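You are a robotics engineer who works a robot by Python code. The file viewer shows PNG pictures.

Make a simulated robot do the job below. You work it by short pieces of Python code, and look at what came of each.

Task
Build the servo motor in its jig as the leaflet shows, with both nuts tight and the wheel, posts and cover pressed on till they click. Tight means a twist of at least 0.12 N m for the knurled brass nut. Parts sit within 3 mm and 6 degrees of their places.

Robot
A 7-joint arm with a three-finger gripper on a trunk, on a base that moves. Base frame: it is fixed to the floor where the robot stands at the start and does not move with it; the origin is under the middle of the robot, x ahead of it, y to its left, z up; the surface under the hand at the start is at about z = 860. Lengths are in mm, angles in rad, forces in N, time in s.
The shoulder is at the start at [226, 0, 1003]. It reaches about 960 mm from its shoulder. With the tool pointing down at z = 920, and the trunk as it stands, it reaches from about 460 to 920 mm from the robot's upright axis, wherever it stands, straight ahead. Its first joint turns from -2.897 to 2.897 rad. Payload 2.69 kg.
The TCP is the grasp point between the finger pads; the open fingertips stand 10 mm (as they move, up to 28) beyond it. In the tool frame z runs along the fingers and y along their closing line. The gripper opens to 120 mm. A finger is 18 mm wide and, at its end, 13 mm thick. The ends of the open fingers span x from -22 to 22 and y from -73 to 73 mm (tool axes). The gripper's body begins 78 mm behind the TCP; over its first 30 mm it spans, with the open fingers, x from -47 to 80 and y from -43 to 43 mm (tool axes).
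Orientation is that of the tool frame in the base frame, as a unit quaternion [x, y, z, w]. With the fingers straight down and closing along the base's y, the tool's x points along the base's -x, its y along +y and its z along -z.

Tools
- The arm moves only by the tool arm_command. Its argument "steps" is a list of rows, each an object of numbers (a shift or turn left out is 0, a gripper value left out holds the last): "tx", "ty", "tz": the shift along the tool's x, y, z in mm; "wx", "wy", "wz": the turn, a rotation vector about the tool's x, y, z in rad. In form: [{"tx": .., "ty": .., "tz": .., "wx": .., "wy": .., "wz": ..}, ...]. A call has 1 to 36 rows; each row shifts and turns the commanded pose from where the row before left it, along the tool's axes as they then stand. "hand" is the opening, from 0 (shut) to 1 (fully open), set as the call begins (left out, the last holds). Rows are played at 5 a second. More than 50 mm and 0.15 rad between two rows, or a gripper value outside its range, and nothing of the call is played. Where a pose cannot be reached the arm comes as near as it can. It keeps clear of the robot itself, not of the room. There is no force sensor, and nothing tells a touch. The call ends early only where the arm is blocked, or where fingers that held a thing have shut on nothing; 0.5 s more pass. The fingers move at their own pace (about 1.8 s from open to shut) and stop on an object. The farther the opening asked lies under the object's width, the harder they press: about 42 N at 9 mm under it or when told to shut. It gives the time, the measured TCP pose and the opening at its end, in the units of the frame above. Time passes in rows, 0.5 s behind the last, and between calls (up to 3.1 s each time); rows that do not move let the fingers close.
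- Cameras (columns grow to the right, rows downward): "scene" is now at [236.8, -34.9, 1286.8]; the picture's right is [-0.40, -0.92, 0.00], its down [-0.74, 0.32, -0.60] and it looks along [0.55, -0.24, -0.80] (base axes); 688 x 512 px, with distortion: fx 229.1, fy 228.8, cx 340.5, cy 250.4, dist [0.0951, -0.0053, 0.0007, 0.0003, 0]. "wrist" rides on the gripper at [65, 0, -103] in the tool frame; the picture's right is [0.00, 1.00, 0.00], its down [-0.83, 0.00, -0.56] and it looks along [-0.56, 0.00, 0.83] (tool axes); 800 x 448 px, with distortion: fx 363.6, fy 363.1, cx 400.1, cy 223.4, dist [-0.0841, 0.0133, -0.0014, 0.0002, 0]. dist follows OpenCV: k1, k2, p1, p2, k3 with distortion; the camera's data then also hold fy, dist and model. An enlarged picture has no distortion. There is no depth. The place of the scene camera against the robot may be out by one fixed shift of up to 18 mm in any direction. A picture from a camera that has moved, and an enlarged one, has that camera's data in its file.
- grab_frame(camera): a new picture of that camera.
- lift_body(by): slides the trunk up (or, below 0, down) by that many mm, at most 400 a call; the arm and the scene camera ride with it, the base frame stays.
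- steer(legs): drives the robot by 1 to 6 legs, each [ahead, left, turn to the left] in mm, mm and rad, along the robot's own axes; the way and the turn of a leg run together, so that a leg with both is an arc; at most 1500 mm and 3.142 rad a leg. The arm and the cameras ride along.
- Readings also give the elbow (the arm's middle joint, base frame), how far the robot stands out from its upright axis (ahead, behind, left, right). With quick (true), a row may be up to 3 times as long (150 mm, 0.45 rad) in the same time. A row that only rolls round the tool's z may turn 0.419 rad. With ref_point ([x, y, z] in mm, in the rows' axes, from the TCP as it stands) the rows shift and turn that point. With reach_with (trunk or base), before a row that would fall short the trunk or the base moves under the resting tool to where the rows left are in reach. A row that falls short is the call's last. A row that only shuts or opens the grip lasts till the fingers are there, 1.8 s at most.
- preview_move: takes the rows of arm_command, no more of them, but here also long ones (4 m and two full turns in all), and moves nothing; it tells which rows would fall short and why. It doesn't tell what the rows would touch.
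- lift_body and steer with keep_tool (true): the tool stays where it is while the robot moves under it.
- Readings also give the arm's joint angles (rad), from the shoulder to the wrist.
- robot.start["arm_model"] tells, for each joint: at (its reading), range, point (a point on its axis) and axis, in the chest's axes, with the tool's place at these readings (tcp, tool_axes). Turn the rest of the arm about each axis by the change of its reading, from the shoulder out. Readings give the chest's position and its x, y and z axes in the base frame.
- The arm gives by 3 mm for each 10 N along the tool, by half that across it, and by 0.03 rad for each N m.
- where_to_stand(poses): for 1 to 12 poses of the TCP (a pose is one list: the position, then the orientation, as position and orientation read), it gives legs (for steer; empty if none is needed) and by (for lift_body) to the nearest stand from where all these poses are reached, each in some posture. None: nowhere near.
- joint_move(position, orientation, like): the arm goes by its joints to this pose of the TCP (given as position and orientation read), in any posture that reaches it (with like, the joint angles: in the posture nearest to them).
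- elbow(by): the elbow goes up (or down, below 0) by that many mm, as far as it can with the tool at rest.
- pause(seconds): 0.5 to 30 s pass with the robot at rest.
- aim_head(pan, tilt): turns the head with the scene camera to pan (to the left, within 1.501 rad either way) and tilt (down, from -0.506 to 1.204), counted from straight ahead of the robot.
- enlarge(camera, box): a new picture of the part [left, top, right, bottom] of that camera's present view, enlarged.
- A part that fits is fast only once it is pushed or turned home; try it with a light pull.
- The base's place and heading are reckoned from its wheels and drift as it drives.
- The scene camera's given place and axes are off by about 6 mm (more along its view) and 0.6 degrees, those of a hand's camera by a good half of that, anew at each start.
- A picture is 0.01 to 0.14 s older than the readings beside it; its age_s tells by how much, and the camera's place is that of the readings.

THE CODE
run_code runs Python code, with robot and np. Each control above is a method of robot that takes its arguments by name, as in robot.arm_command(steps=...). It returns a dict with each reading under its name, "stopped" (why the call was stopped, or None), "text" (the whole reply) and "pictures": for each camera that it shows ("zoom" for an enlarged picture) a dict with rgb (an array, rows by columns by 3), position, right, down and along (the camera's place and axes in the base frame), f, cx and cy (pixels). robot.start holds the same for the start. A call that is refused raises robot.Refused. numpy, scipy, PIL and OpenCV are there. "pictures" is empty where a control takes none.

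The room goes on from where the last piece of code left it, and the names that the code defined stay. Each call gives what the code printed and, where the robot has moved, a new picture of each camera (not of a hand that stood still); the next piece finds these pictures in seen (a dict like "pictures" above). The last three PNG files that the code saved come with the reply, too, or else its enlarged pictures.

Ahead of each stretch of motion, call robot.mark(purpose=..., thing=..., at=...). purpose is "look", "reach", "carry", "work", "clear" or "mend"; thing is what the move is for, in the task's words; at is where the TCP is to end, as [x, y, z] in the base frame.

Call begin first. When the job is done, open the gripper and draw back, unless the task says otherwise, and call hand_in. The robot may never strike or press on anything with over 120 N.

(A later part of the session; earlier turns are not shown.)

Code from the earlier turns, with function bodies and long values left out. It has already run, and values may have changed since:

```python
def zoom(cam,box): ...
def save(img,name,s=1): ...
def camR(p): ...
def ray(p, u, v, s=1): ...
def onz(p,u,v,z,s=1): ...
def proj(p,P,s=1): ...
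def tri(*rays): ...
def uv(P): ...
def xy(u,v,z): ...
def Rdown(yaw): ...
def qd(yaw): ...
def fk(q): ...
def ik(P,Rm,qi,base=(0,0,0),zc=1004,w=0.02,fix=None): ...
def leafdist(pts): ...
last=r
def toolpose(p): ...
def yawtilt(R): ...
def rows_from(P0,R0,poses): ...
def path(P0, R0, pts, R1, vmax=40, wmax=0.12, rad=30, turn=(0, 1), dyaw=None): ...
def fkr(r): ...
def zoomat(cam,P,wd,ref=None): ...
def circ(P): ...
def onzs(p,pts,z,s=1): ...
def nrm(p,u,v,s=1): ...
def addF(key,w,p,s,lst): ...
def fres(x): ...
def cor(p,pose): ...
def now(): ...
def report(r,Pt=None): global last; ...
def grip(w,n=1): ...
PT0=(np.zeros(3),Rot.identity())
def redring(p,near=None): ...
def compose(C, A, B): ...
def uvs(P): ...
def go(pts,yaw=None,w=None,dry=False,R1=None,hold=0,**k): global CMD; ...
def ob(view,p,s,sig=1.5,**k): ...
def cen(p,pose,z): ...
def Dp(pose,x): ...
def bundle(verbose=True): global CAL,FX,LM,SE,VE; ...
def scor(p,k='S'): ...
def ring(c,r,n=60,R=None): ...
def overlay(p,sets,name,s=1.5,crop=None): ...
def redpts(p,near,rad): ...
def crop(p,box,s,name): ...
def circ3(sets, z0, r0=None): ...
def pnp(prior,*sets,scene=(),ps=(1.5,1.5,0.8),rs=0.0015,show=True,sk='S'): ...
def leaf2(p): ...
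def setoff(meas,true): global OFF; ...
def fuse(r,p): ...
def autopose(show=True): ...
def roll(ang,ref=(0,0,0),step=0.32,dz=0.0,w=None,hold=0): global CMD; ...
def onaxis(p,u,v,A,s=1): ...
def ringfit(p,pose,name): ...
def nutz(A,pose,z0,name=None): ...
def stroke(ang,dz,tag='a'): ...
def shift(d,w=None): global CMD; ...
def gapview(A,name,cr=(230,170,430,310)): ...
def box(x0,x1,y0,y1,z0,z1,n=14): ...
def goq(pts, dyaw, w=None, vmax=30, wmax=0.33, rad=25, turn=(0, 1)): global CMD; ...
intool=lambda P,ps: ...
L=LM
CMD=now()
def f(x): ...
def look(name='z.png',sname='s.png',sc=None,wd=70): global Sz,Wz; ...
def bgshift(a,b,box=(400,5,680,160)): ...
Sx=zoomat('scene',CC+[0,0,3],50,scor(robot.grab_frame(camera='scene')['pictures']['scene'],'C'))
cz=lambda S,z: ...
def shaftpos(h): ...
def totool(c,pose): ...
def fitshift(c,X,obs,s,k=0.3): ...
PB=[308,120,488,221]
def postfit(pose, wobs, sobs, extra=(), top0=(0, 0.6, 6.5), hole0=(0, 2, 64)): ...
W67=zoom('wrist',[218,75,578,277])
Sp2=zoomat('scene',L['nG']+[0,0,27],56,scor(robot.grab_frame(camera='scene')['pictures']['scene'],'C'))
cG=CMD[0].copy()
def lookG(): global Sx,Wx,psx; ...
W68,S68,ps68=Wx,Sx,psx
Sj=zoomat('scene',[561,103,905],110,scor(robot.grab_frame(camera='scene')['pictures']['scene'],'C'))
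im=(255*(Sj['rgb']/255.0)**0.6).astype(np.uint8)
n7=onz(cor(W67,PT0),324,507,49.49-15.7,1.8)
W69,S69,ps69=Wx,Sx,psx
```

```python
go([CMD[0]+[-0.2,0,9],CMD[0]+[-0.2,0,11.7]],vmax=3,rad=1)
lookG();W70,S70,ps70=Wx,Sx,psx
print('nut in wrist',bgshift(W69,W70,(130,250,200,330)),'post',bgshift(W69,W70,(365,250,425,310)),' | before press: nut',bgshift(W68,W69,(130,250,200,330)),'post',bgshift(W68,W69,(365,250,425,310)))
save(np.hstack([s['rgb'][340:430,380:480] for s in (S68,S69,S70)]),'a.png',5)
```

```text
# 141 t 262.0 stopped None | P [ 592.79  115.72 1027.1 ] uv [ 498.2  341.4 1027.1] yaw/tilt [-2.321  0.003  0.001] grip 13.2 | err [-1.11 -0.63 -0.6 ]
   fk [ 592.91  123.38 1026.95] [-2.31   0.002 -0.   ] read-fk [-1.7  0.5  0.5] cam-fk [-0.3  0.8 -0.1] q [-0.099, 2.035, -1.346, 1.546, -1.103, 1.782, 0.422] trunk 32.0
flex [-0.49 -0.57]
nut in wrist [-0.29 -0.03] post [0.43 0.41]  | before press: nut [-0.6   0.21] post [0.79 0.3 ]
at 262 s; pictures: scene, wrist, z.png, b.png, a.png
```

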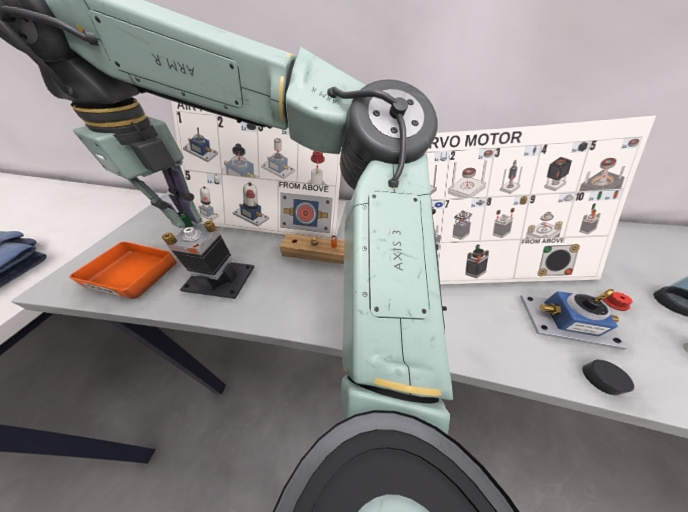

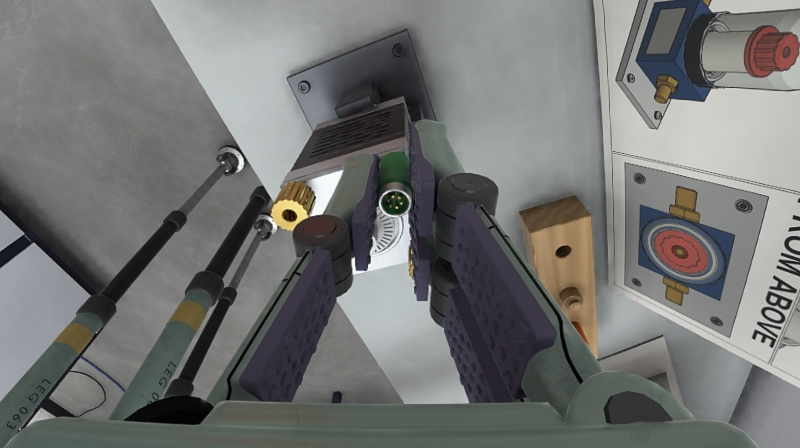

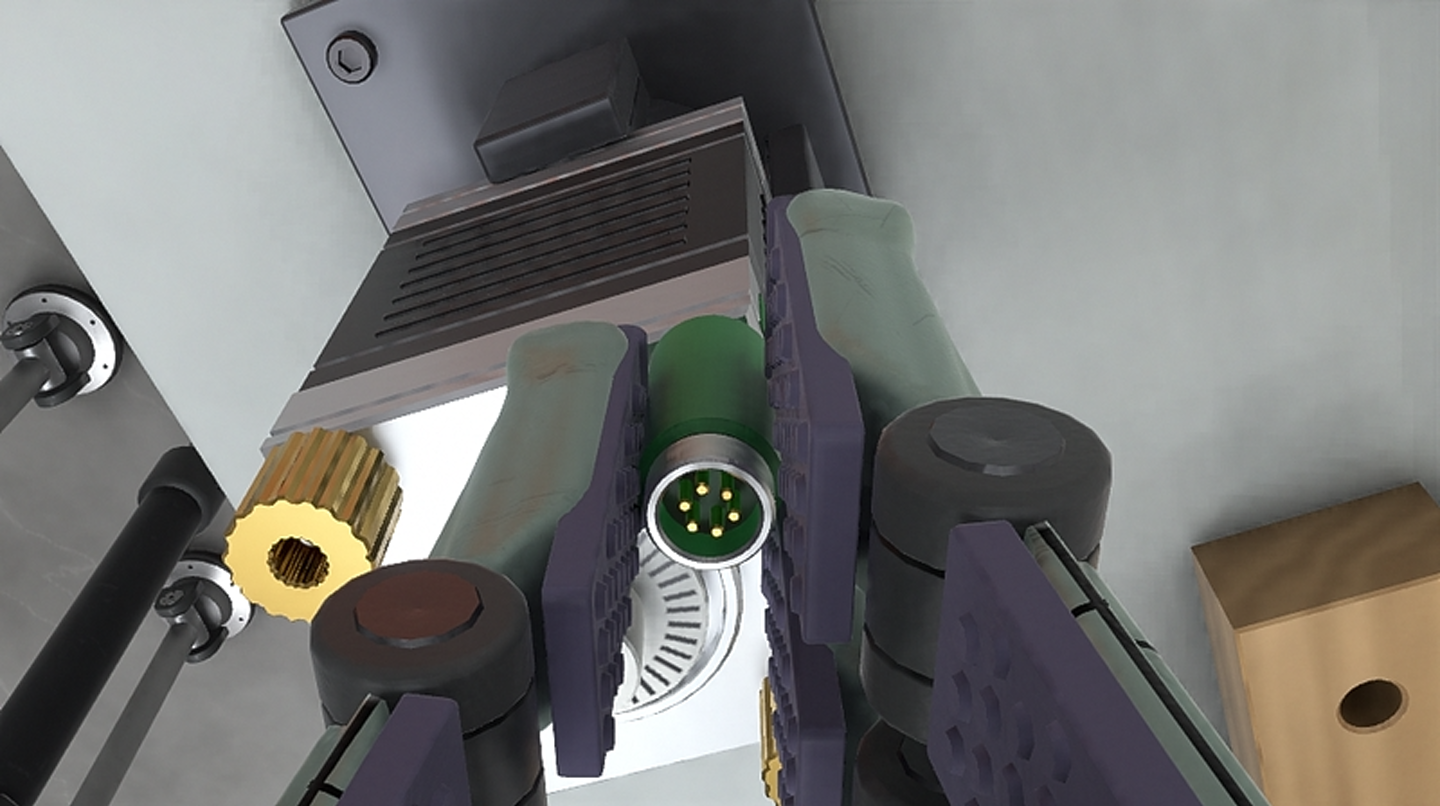

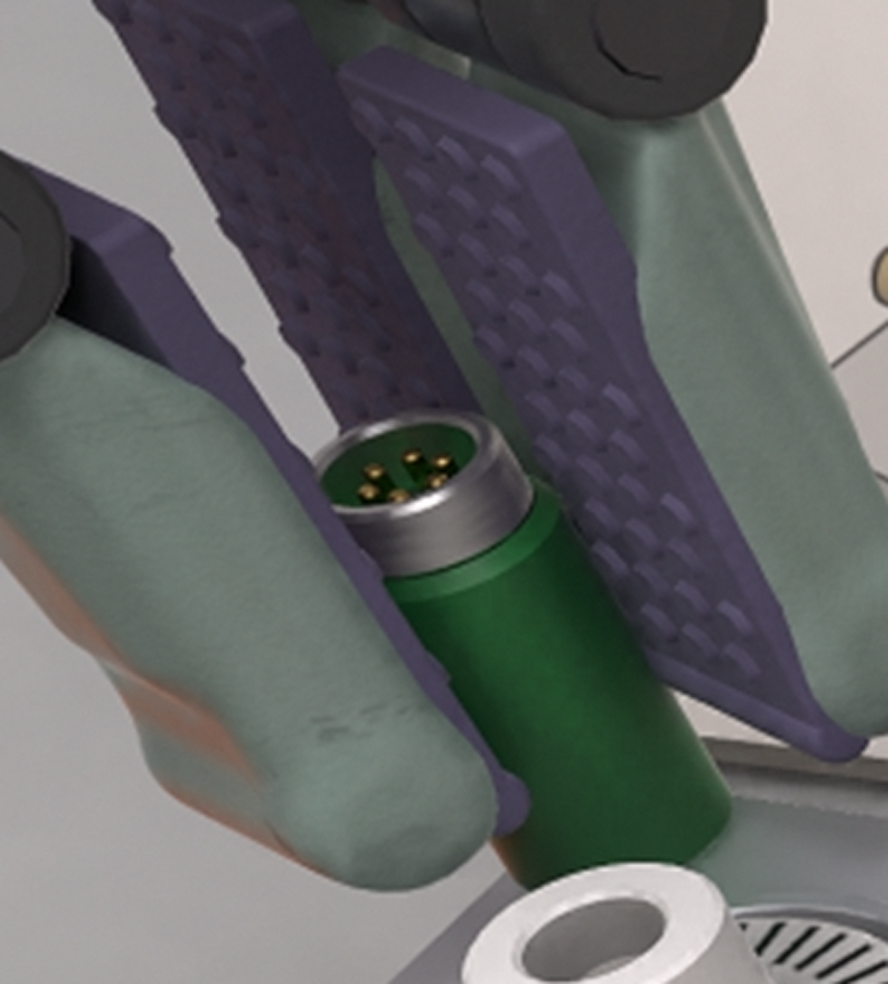

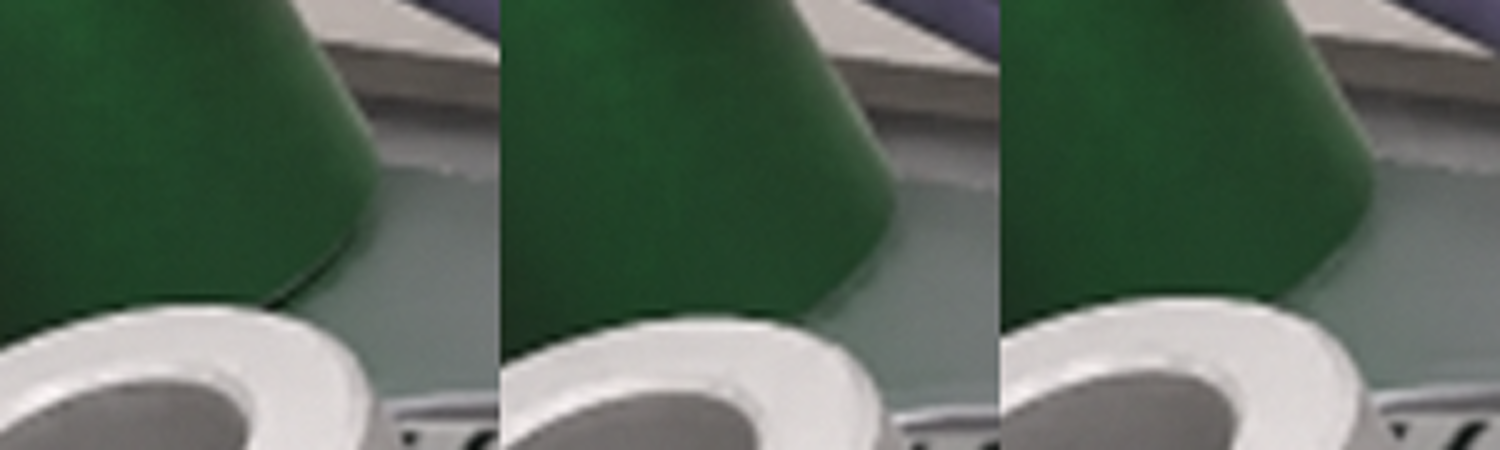

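```python
robot.mark(purpose='clear',thing='green post',at=[593,116,1085])
grip(25)
if last['grip_width']>21:
    robot.mark(purpose='reach',thing='orange post',at=[572.4,-161.8,931.0])
    c0=CMD[0].copy()
    go([c0+[0,0,68],[572.4,-161.8,1030],[572.4,-161.8,931.0]],yaw=-1.718,vmax=30,rad=30,turn=(0.12,0.85))
    ps71=now();W71=zoom('wrist',[258,98,538,255]);save(W71['rgb'],'z.png',1.5)
    ref=scor(robot.grab_frame(camera='scene')['pictures']['scene'],'C')
    S71=zoomat('scene',L['orange']+[0,0,-5],70,ref);save(S71['rgb'],'s.png',1.5)
    SM=zoomat('scene',L['rot5']+[0,0,5],70,ref);save(SM['rgb'],'a.png',1.5)
```

```text
# 142 t 262.5 stopped None | P [ 594.41  116.81 1028.72] uv [ 499.3  343.1 1028.7] yaw/tilt [-2.321  0.004  0.002] grip 24.8 | err None
   fk [ 593.62  123.59 1028.64] [-2.312  0.003 -0.   ] read-fk [-0.2  2.1 -0. ] cam-fk [0.9 1.9 0.3] q [-0.101, 2.037, -1.346, 1.541, -1.103, 1.784, 0.421] trunk 32.0
# 143 t 266.1 stopped None | P [ 572.76 -162.84  931.76] uv [590.4  77.8 931.8] yaw/tilt [-1.718  0.001  0.003] grip 24.8 | err [ 0.36 -1.04  0.76]
   fk [ 575.35 -155.36  931.54] [-1.709  0.001  0.003] read-fk [-0.1  0.9  0.2] cam-fk [0.6 0.4 0.5] q [0.642, 1.819, -1.297, 1.955, -1.234, 1.719, -0.555] trunk 32.0
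at 266 s; pictures: scene, wrist, z.png, s.png, a.png
```

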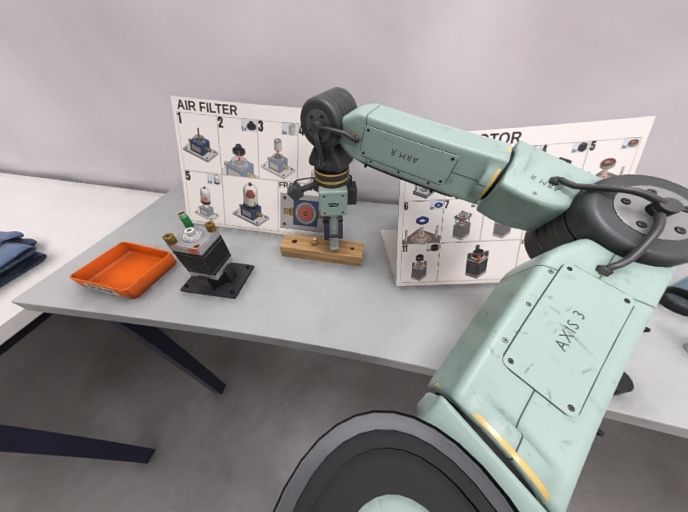

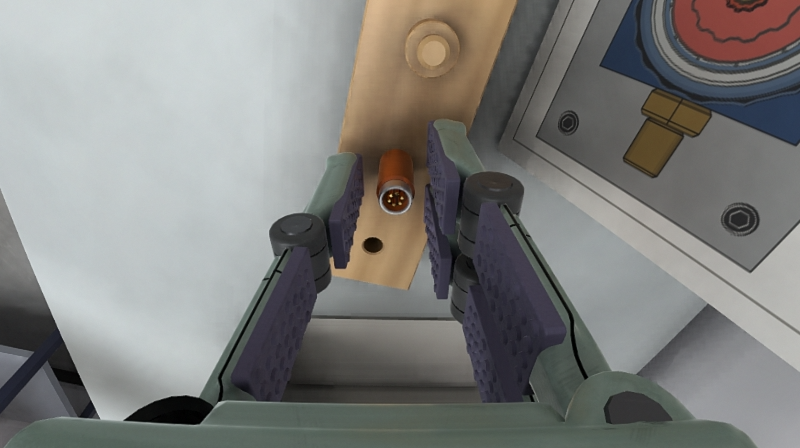

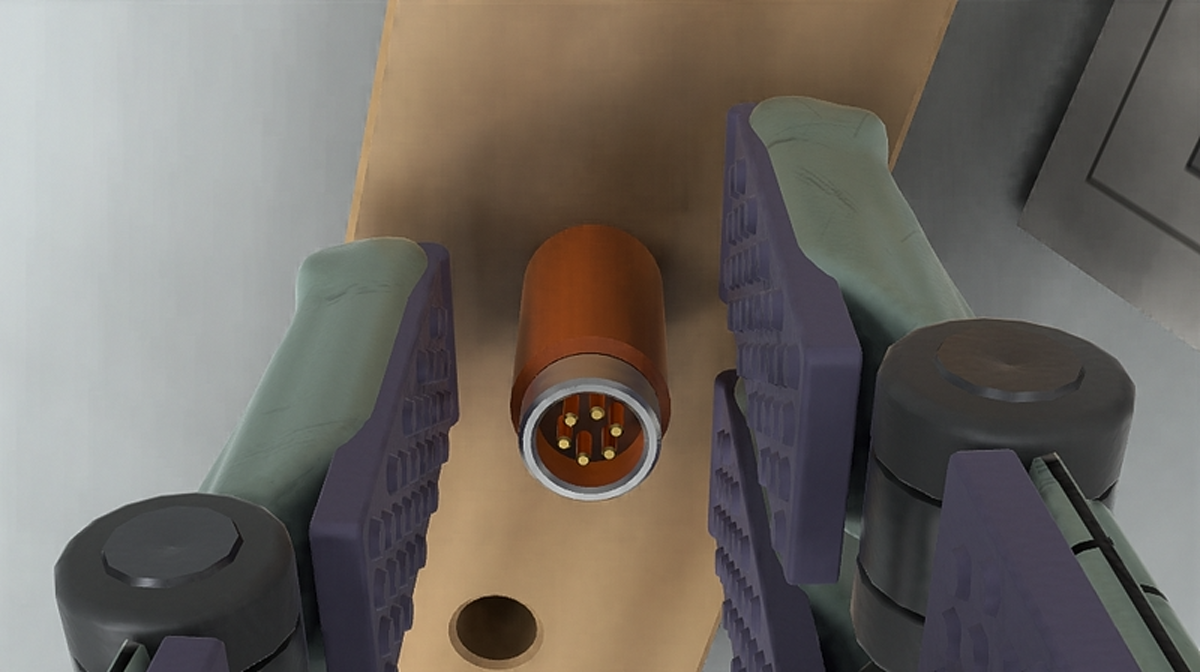

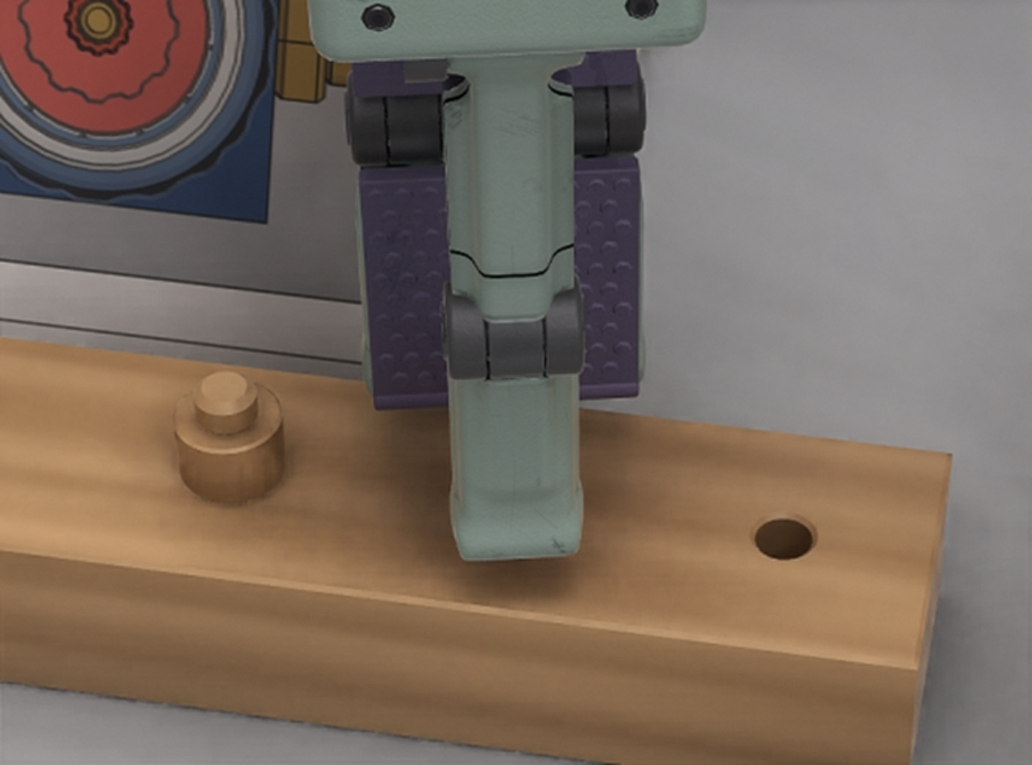

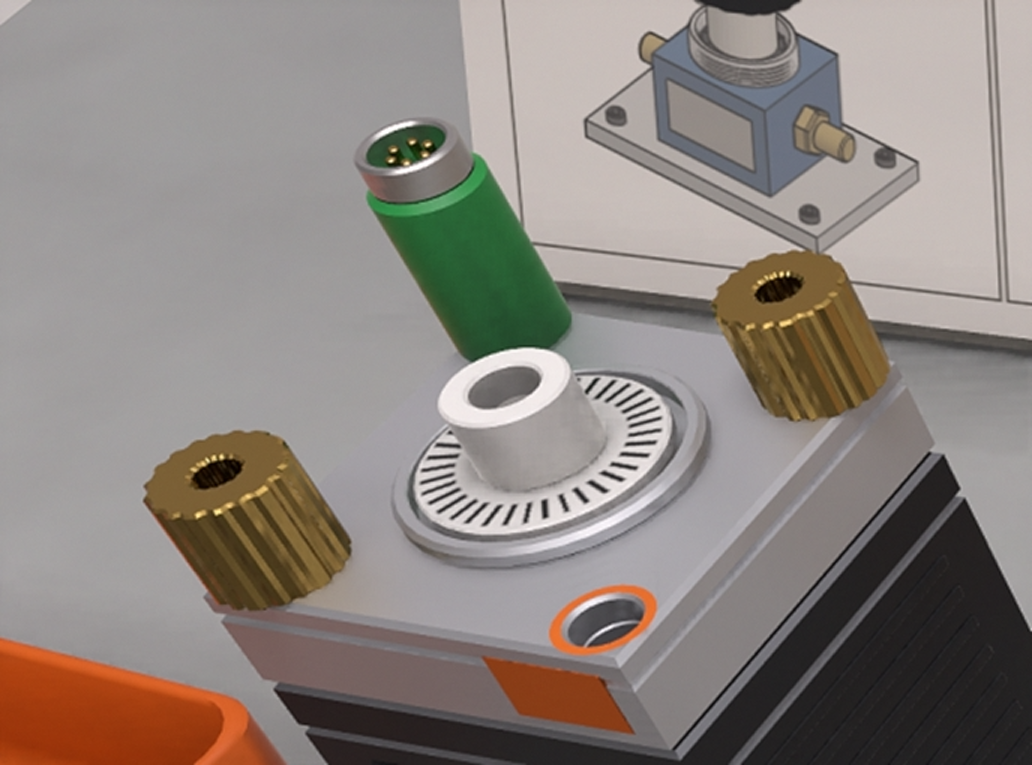

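```python
grip(3)
if 11<last['grip_width']<15:
    robot.mark(purpose='carry',thing='orange post',at=[531.3,93.0,1026.5])
    c0=CMD[0].copy()
    r=go([c0+[0,0,85],[540,10,1082],[533.1,94.2,1084],[533.1,94.2,1043]],yaw=-2.805,vmax=30,rad=28,turn=(0.15,0.88))
    ps72=now();W72=zoom('wrist',[218,40,578,242]);save(W72['rgb'],'z.png',1.8)
    Wp=zoom('wrist',PB);tw=crop(cor(Wp,PT0),[280,0,520,448],2.2,'a.png')
    refS=scor(robot.grab_frame(camera='scene')['pictures']['scene'],'C')
    Sp=zoomat('scene',L['nO']+[0,0,20],66,refS);sp=crop(scor(Sp,'C'),[100,40,620,450],2.4,'b.png')
```

```text
# 144 t 267.1 stopped None | P [ 572.74 -162.86  931.83] uv [590.3  77.8 931.8] yaw/tilt [-1.718  0.001  0.003] grip 12.9 | err None
   fk [ 575.35 -155.36  931.55] [-1.709  0.001  0.003] read-fk [-0.1  0.9  0.2] cam-fk [0.5 0.3 0.6] q [0.642, 1.819, -1.297, 1.955, -1.234, 1.719, -0.555] trunk 32.0
# 145 t 270.5 stopped None | P [ 534.08   94.2  1044.43] uv [ 452.9  298.4 1044.4] yaw/tilt [-2.804  0.004  0.005] grip 12.9 | err [0.98 0.   1.43]
   fk [ 534.12  101.21 1044.05] [-2.794  0.001  0.004] read-fk [-1.2  1.6  1.3] cam-fk [ 0.2 -0.4 -0.2] q [0.01, 2.019, -1.196, 1.74, -1.049, 1.822, 1.042] trunk 32.0
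at 271 s; pictures: scene, wrist, z.png, a.png, b.png
```

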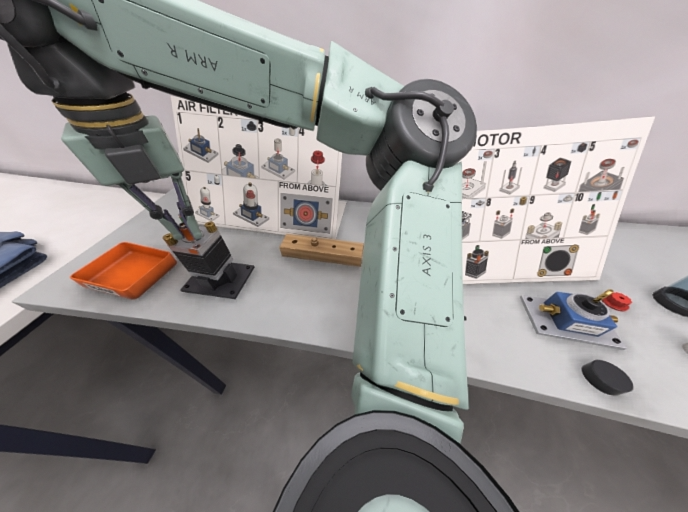

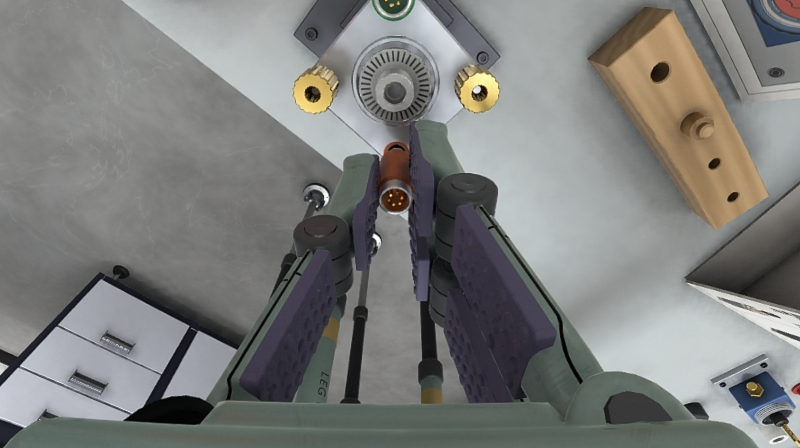

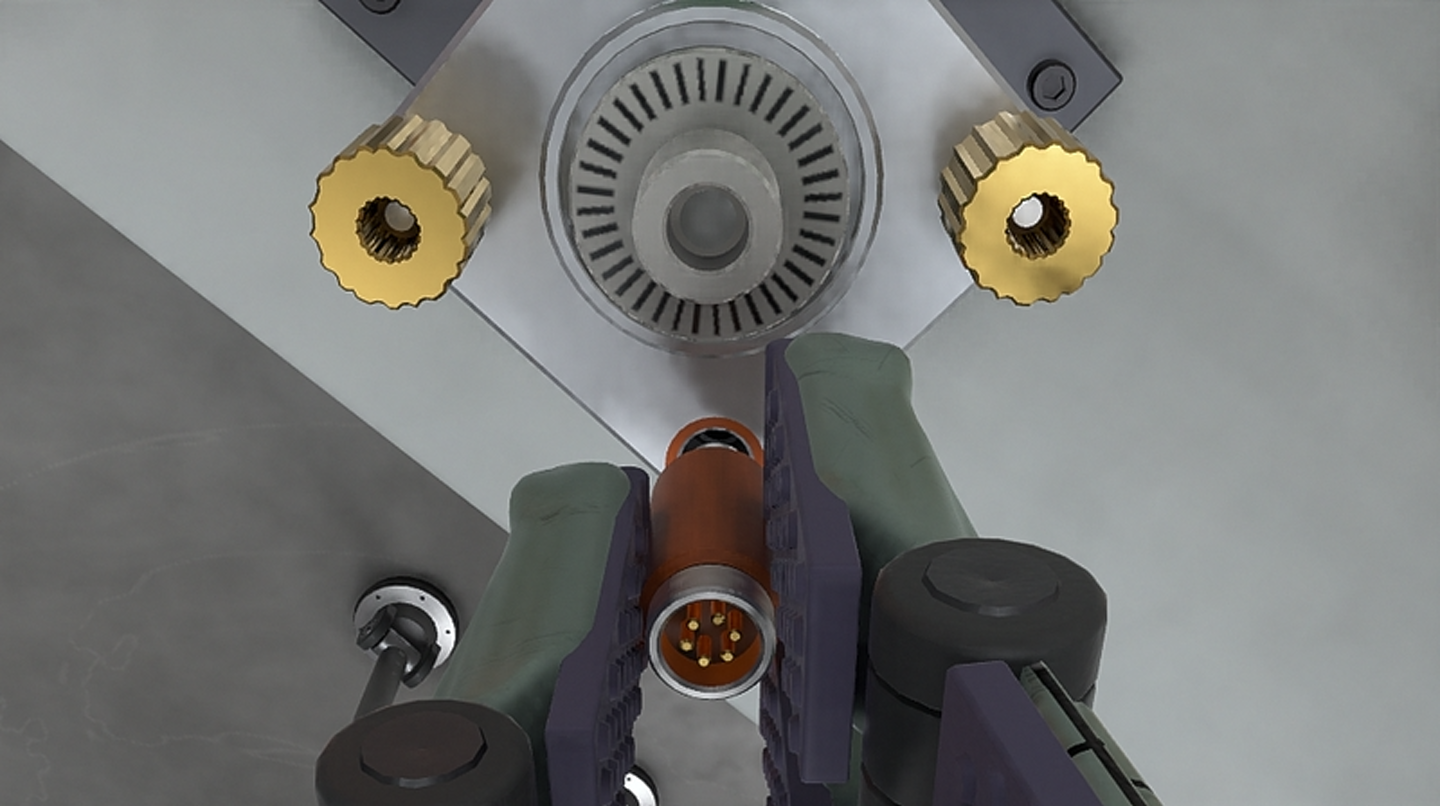

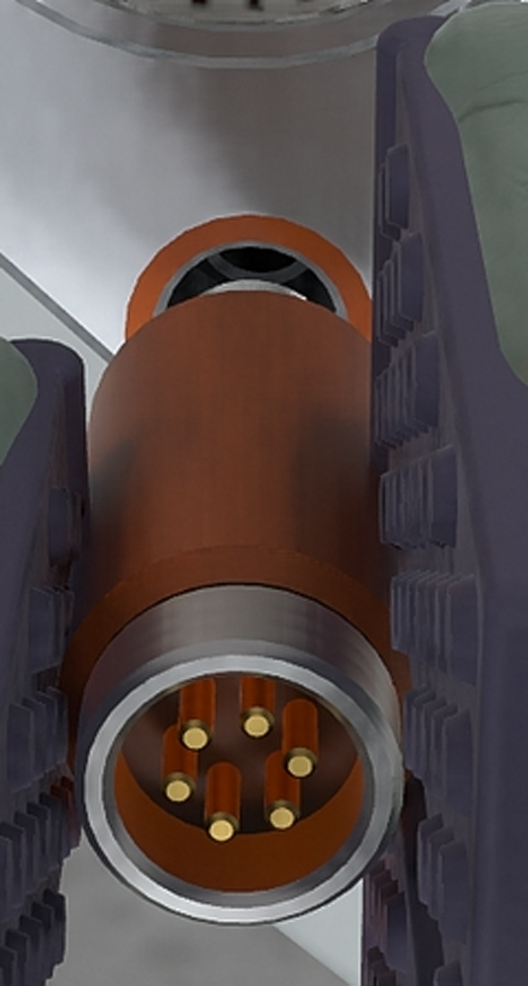

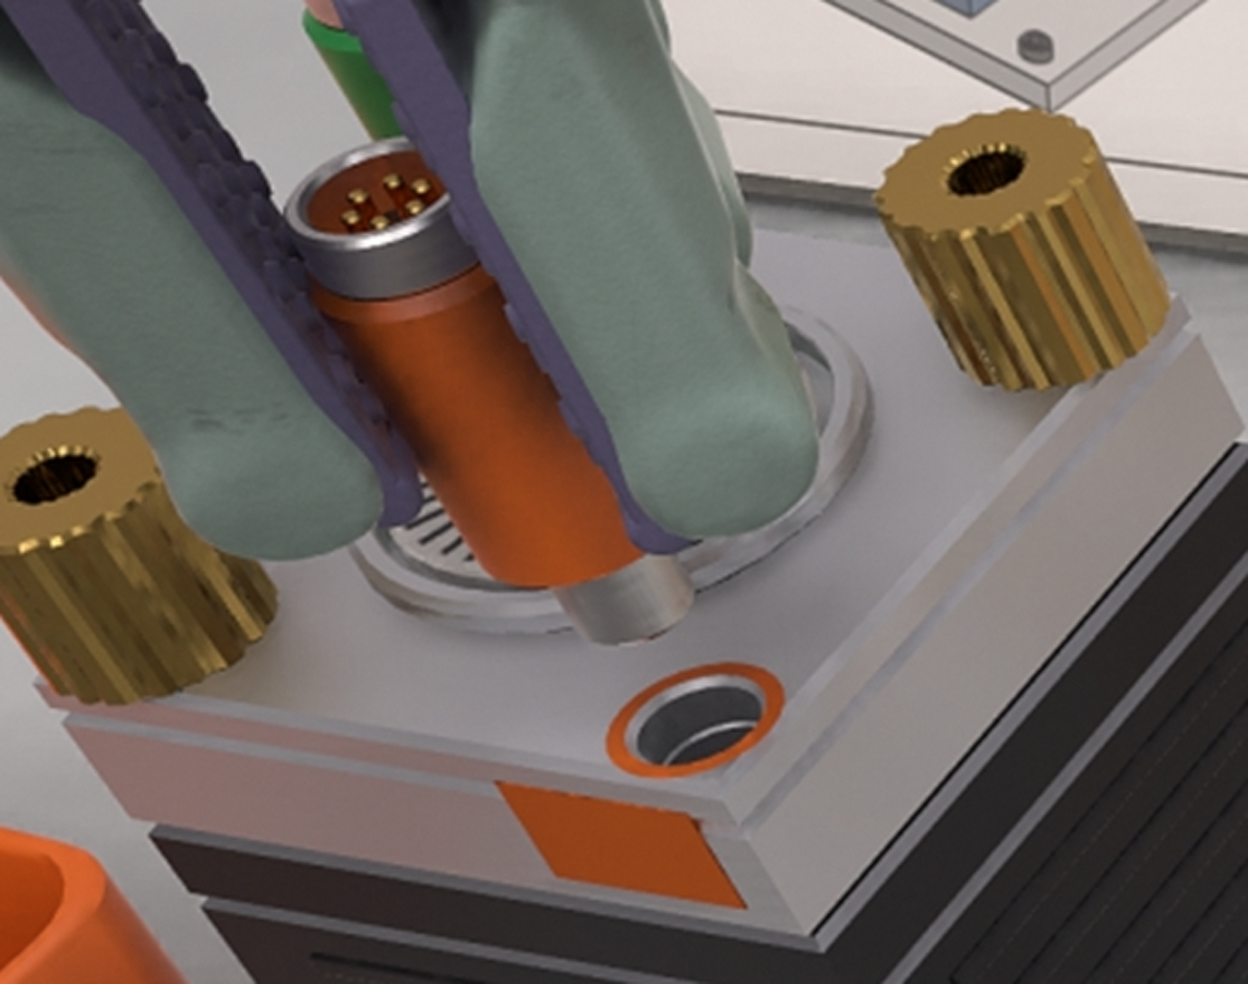

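```python
ts=totool(sp,ps72);t7=cor(W72,PT0)
wo=[(tw,1,'top',[(84,788),(394,788),(239,655),(239,921)]),(tw,1,'foot',[(92,415),(122,358),(180,308),(250,292),(320,308),(368,346)]),(tw,1,'ring',[(125,335),(137,281),(175,238),(248,214),(320,237),(360,280),(371,315)]),(tw,1,'pin',[(250,280),(203,295),(298,295)]),(t7,1.8,'x0',[(388,229)]),(t7,1.8,'x1',[(1038,225)])]
so=[(ts,1,'topC',[(378,192)]),(ts,1,'foot',[(495,578),(540,588),(590,579),(640,556)]),(ts,1,'ringC',[(695,720)]),(ts,1,'pin',[(588,638),(625,642),(668,624),(694,595)]),(ts,1,'x0',[(55,477)]),(ts,1,'x1',[(987,170)])]
prO=postfit(ps72,wo,so,extra=[np.array([550.2,132.6,1004.7])-L['nO'],np.array([571.1,71.9,1004.7])-L['nO']],top0=(0,0.6,8),hole0=(0,1,55))
dO=ps72[1].apply(prO['ring'][0]-prO['pin'][0]);print(dO.round(2))
```

```text
shift [ 0.48 -0.78  0.15] tilt [-0.004  0.005] maxres 2.4
   top [-0.08  0.65  8.26] 5.64
   foot [-0.21  0.8  38.37] 6.95
   ring [-2.71  0.63 56.31] 5.96
   pin [-0.25  0.84 46.59] 4.11
[-2.36 -0.56 -9.74]
at 271 s; pictures: none, as the robot has not moved
```

```python
cO=CMD[0].copy()
go([cO+[-2.2,-0.55,-3.5],cO+[-2.2,-0.55,-13.5]],vmax=3.5,rad=1.5)
def lookO():
    global psx,Wx,Sx
    psx=now();Wx=zoom('wrist',[218,40,578,242]);save(Wx['rgb'],'z.png',1.8)
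    Sx=zoomat('scene',L['nO']+[0,0,20],66,refS);crop(scor(Sx,'C'),[100,40,620,450],2.4,'b.png')
    print('flex',bgshift(Sp,Sx,(520,3,685,80)))
lookO();W73,S73,ps73=Wx,Sx,psx
```

```text
# 146 t 272.0 stopped None | P [ 532.82   94.7  1030.5 ] uv [ 451.5  298.3 1030.5] yaw/tilt [-2.805  0.003  0.002] grip 12.9 | err [1.92 1.05 1.  ]
   fk [ 532.26  101.03 1030.46] [-2.795  0.002  0.002] read-fk [ 0.1  1.4 -0.5] cam-fk [0.6 1.8 0.6] q [0.017, 2.005, -1.211, 1.773, -1.061, 1.799, 1.054] trunk 32.0
flex [-0.15  0.03]
at 272 s; pictures: scene, wrist, z.png, b.png
```

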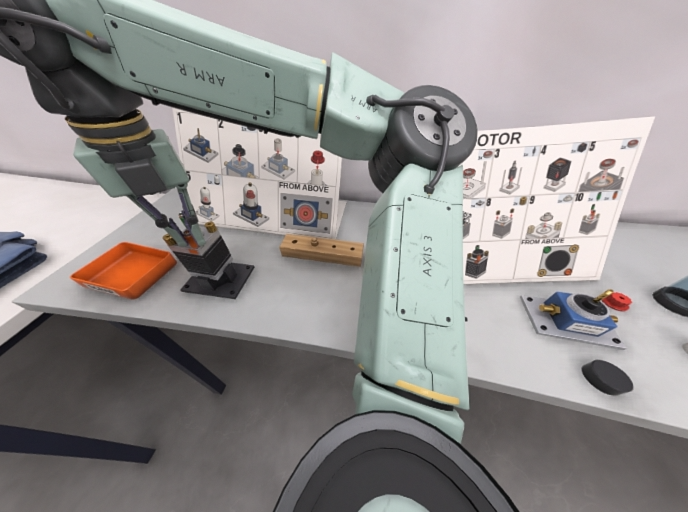

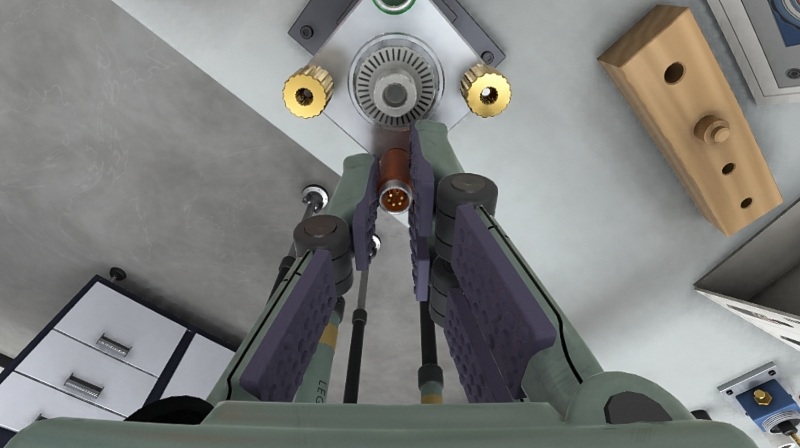

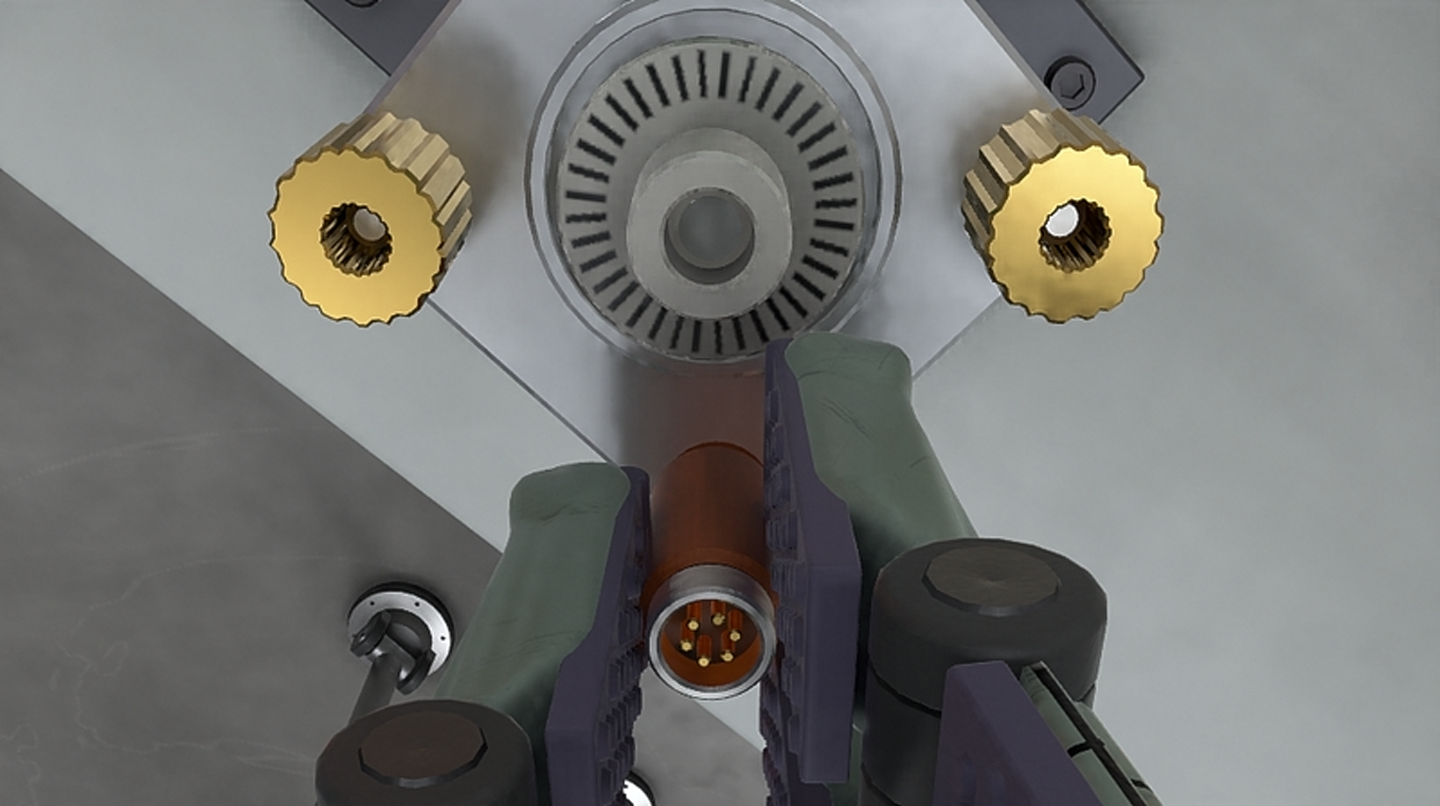

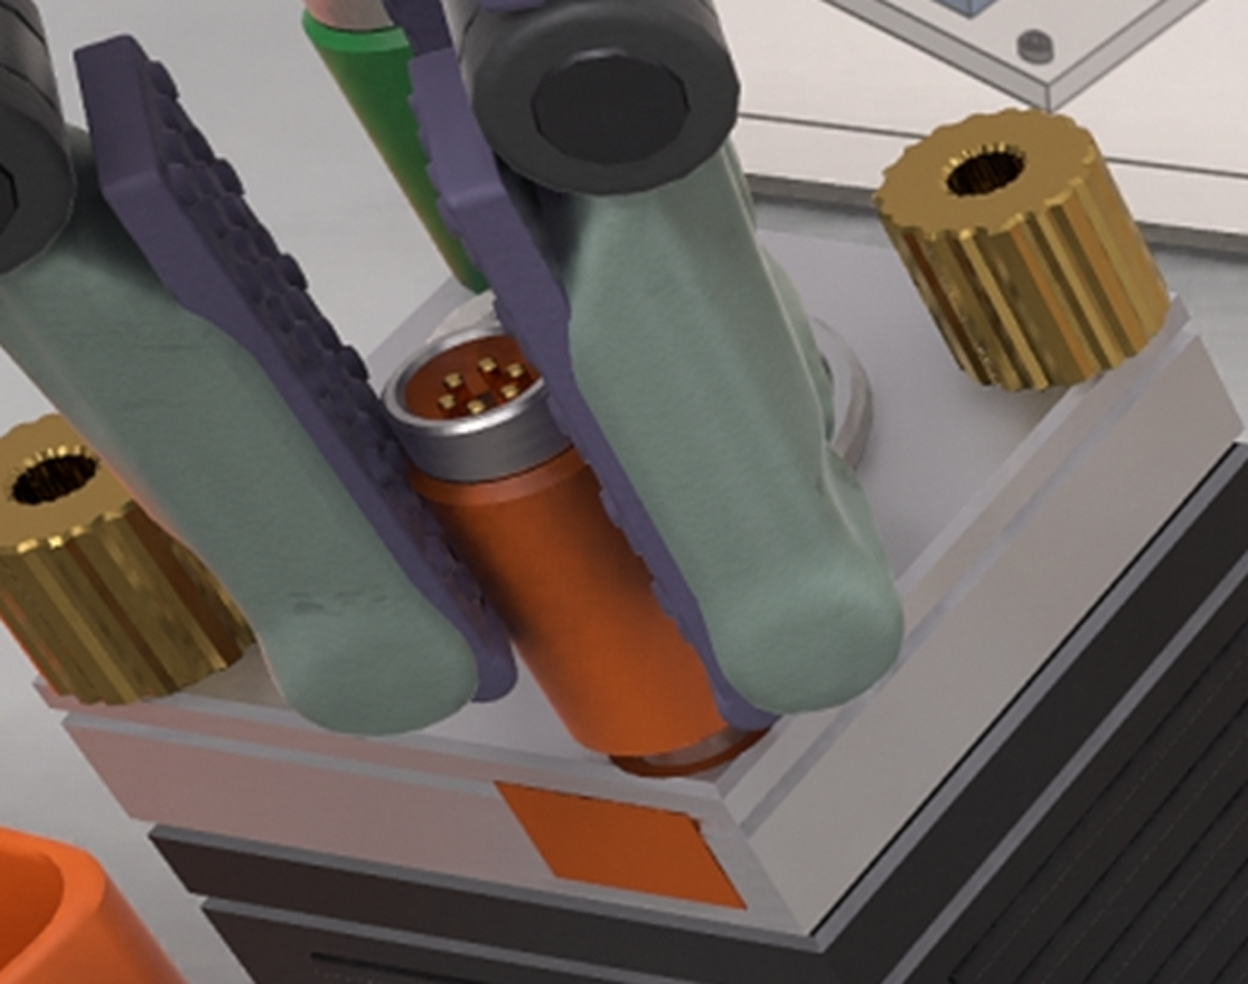

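```python
def nutz(W,a,b,D):
    t=cor(W,PT0)
    from scipy.optimize import brentq
    return brentq(lambda z:np.linalg.norm(onz(t,*a,z,1.8)-onz(t,*b,z,1.8))-D,0,80)
print('nut depth',nutz(W72,(388,229),(1038,225),64.4),nutz(W73,(356,239),(1075,235),64.4))
robot.mark(purpose='work',thing='orange post',at=[531.5,93.5,1027.3])
go(CMD[0]+[0.2,0,-13.2],vmax=3)
lookO();W74,S74,ps74=Wx,Sx,psx
```

```text
nut depth 40.403931686974964 26.227606643226085
# 147 t 273.4 stopped None | P [ 531.79   93.26 1027.46] uv [ 451.1  296.6 1027.5] yaw/tilt [-2.806  0.011  0.004] grip 12.9 | err [ 0.69 -0.39 11.16]
   fk [ 531.92  100.86 1026.36] [-2.795  0.009  0.003] read-fk [-1.2  0.2  1.5] cam-fk [-0.  -0.9  1.8] q [0.021, 2.0, -1.215, 1.787, -1.07, 1.789, 1.058] trunk 32.0
flex [0.85 2.9 ]
at 273 s; pictures: scene, wrist, z.png, b.png
```

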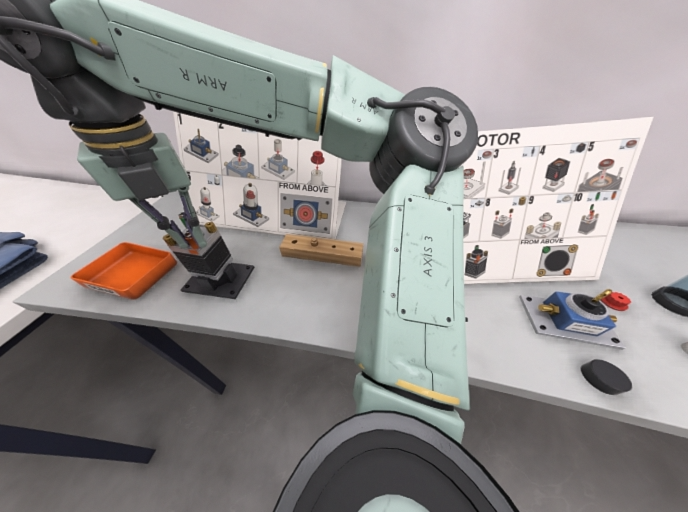

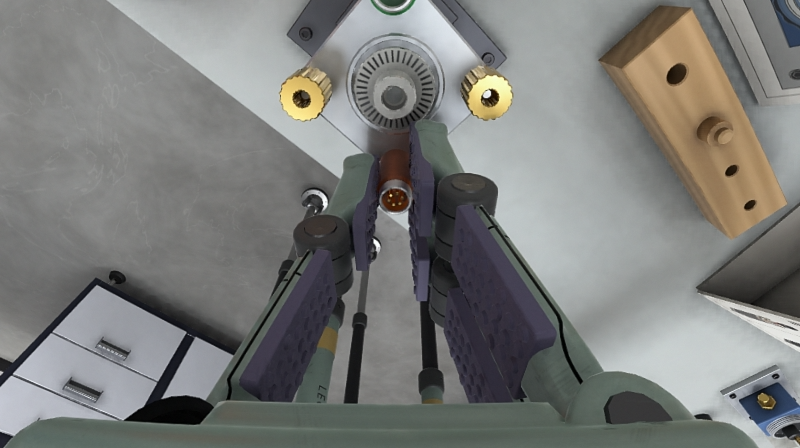

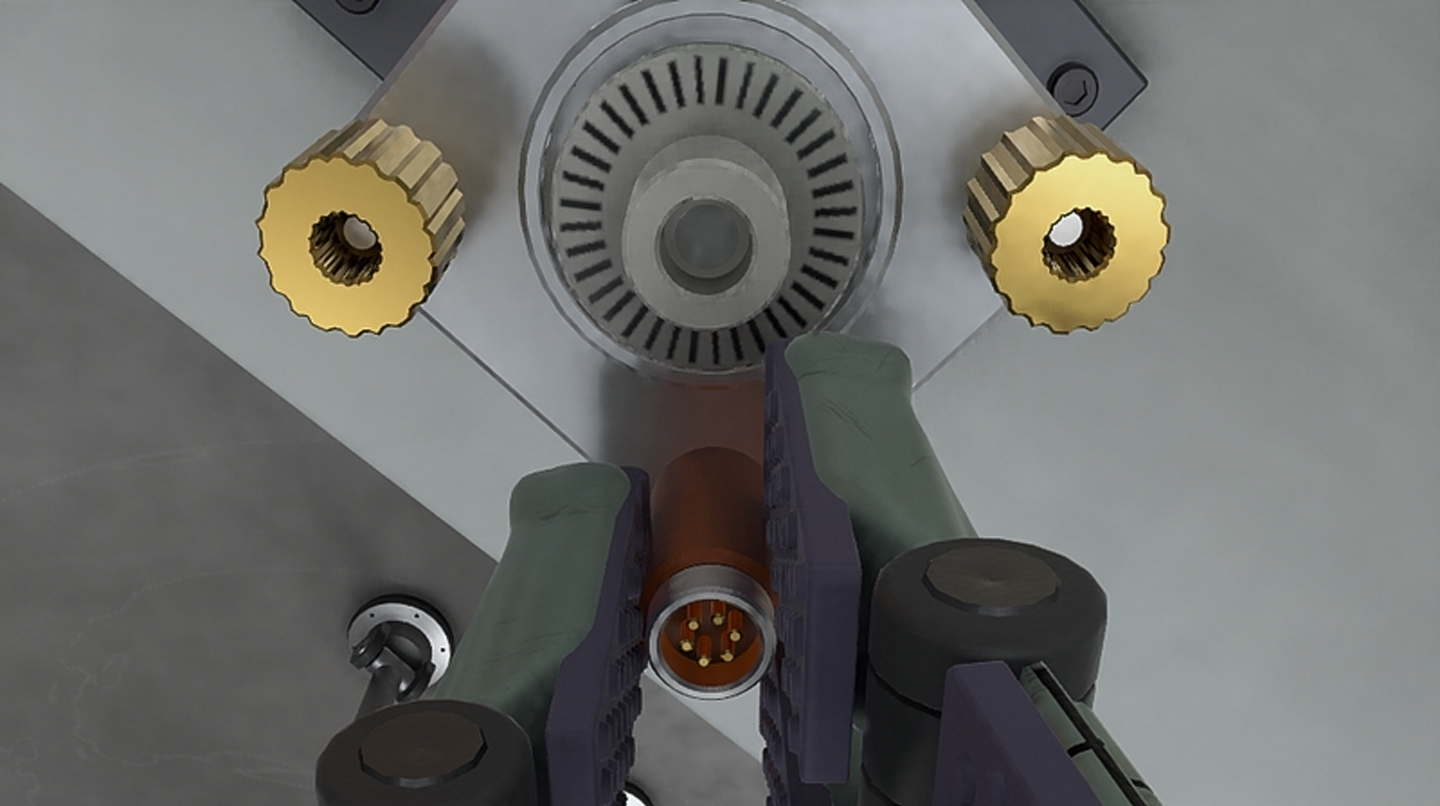

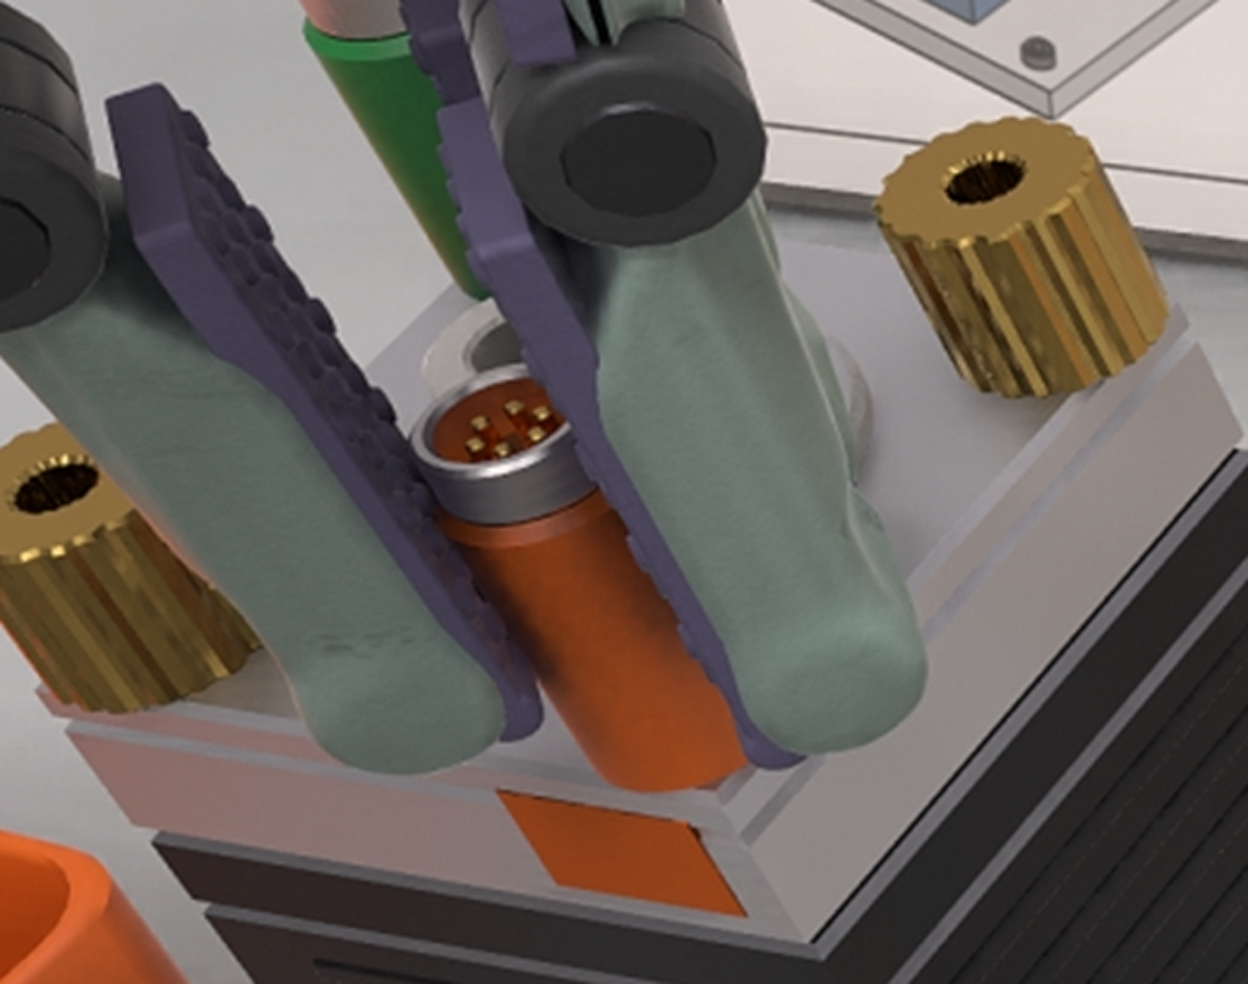

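```python
nd=nutz(W74,(347,248),(1079,245),64.4);print('nut depth',nd)
zn=1029.5-(26.23-nd);print('neutral',zn)
go([[CMD[0][0],CMD[0][1],zn-2],[CMD[0][0],CMD[0][1],zn+0.6]],vmax=3,rad=1)
lookO();W75,S75,ps75=Wx,Sx,psx
a=bgshift(W74,W75,(140,85,240,190));b=bgshift(W74,W75,(555,85,655,190));print('nuts',a,b,'-> rise',(a[0]-b[0])/407*126)
```

```text
nut depth 23.482183556524863
neutral 1026.7521835565249
# 148 t 274.8 stopped None | P [ 532.21   94.01 1028.24] uv [ 451.2  297.5 1028.2] yaw/tilt [-2.806  0.004  0.004] grip 12.9 | err [1.11 0.36 0.89]
   fk [ 532.3   101.22 1027.65] [-2.797  0.003  0.003] read-fk [-1.1  0.1  0.5] cam-fk [-0.1  0.4  1.3] q [0.021, 2.004, -1.215, 1.78, -1.063, 1.792, 1.056] trunk 32.0
flex [-0.63 -0.51]
nuts [ 1.04 -0.77] [1.4  1.57] -> rise -0.11144964
at 275 s; pictures: scene, wrist, z.png, b.png
```

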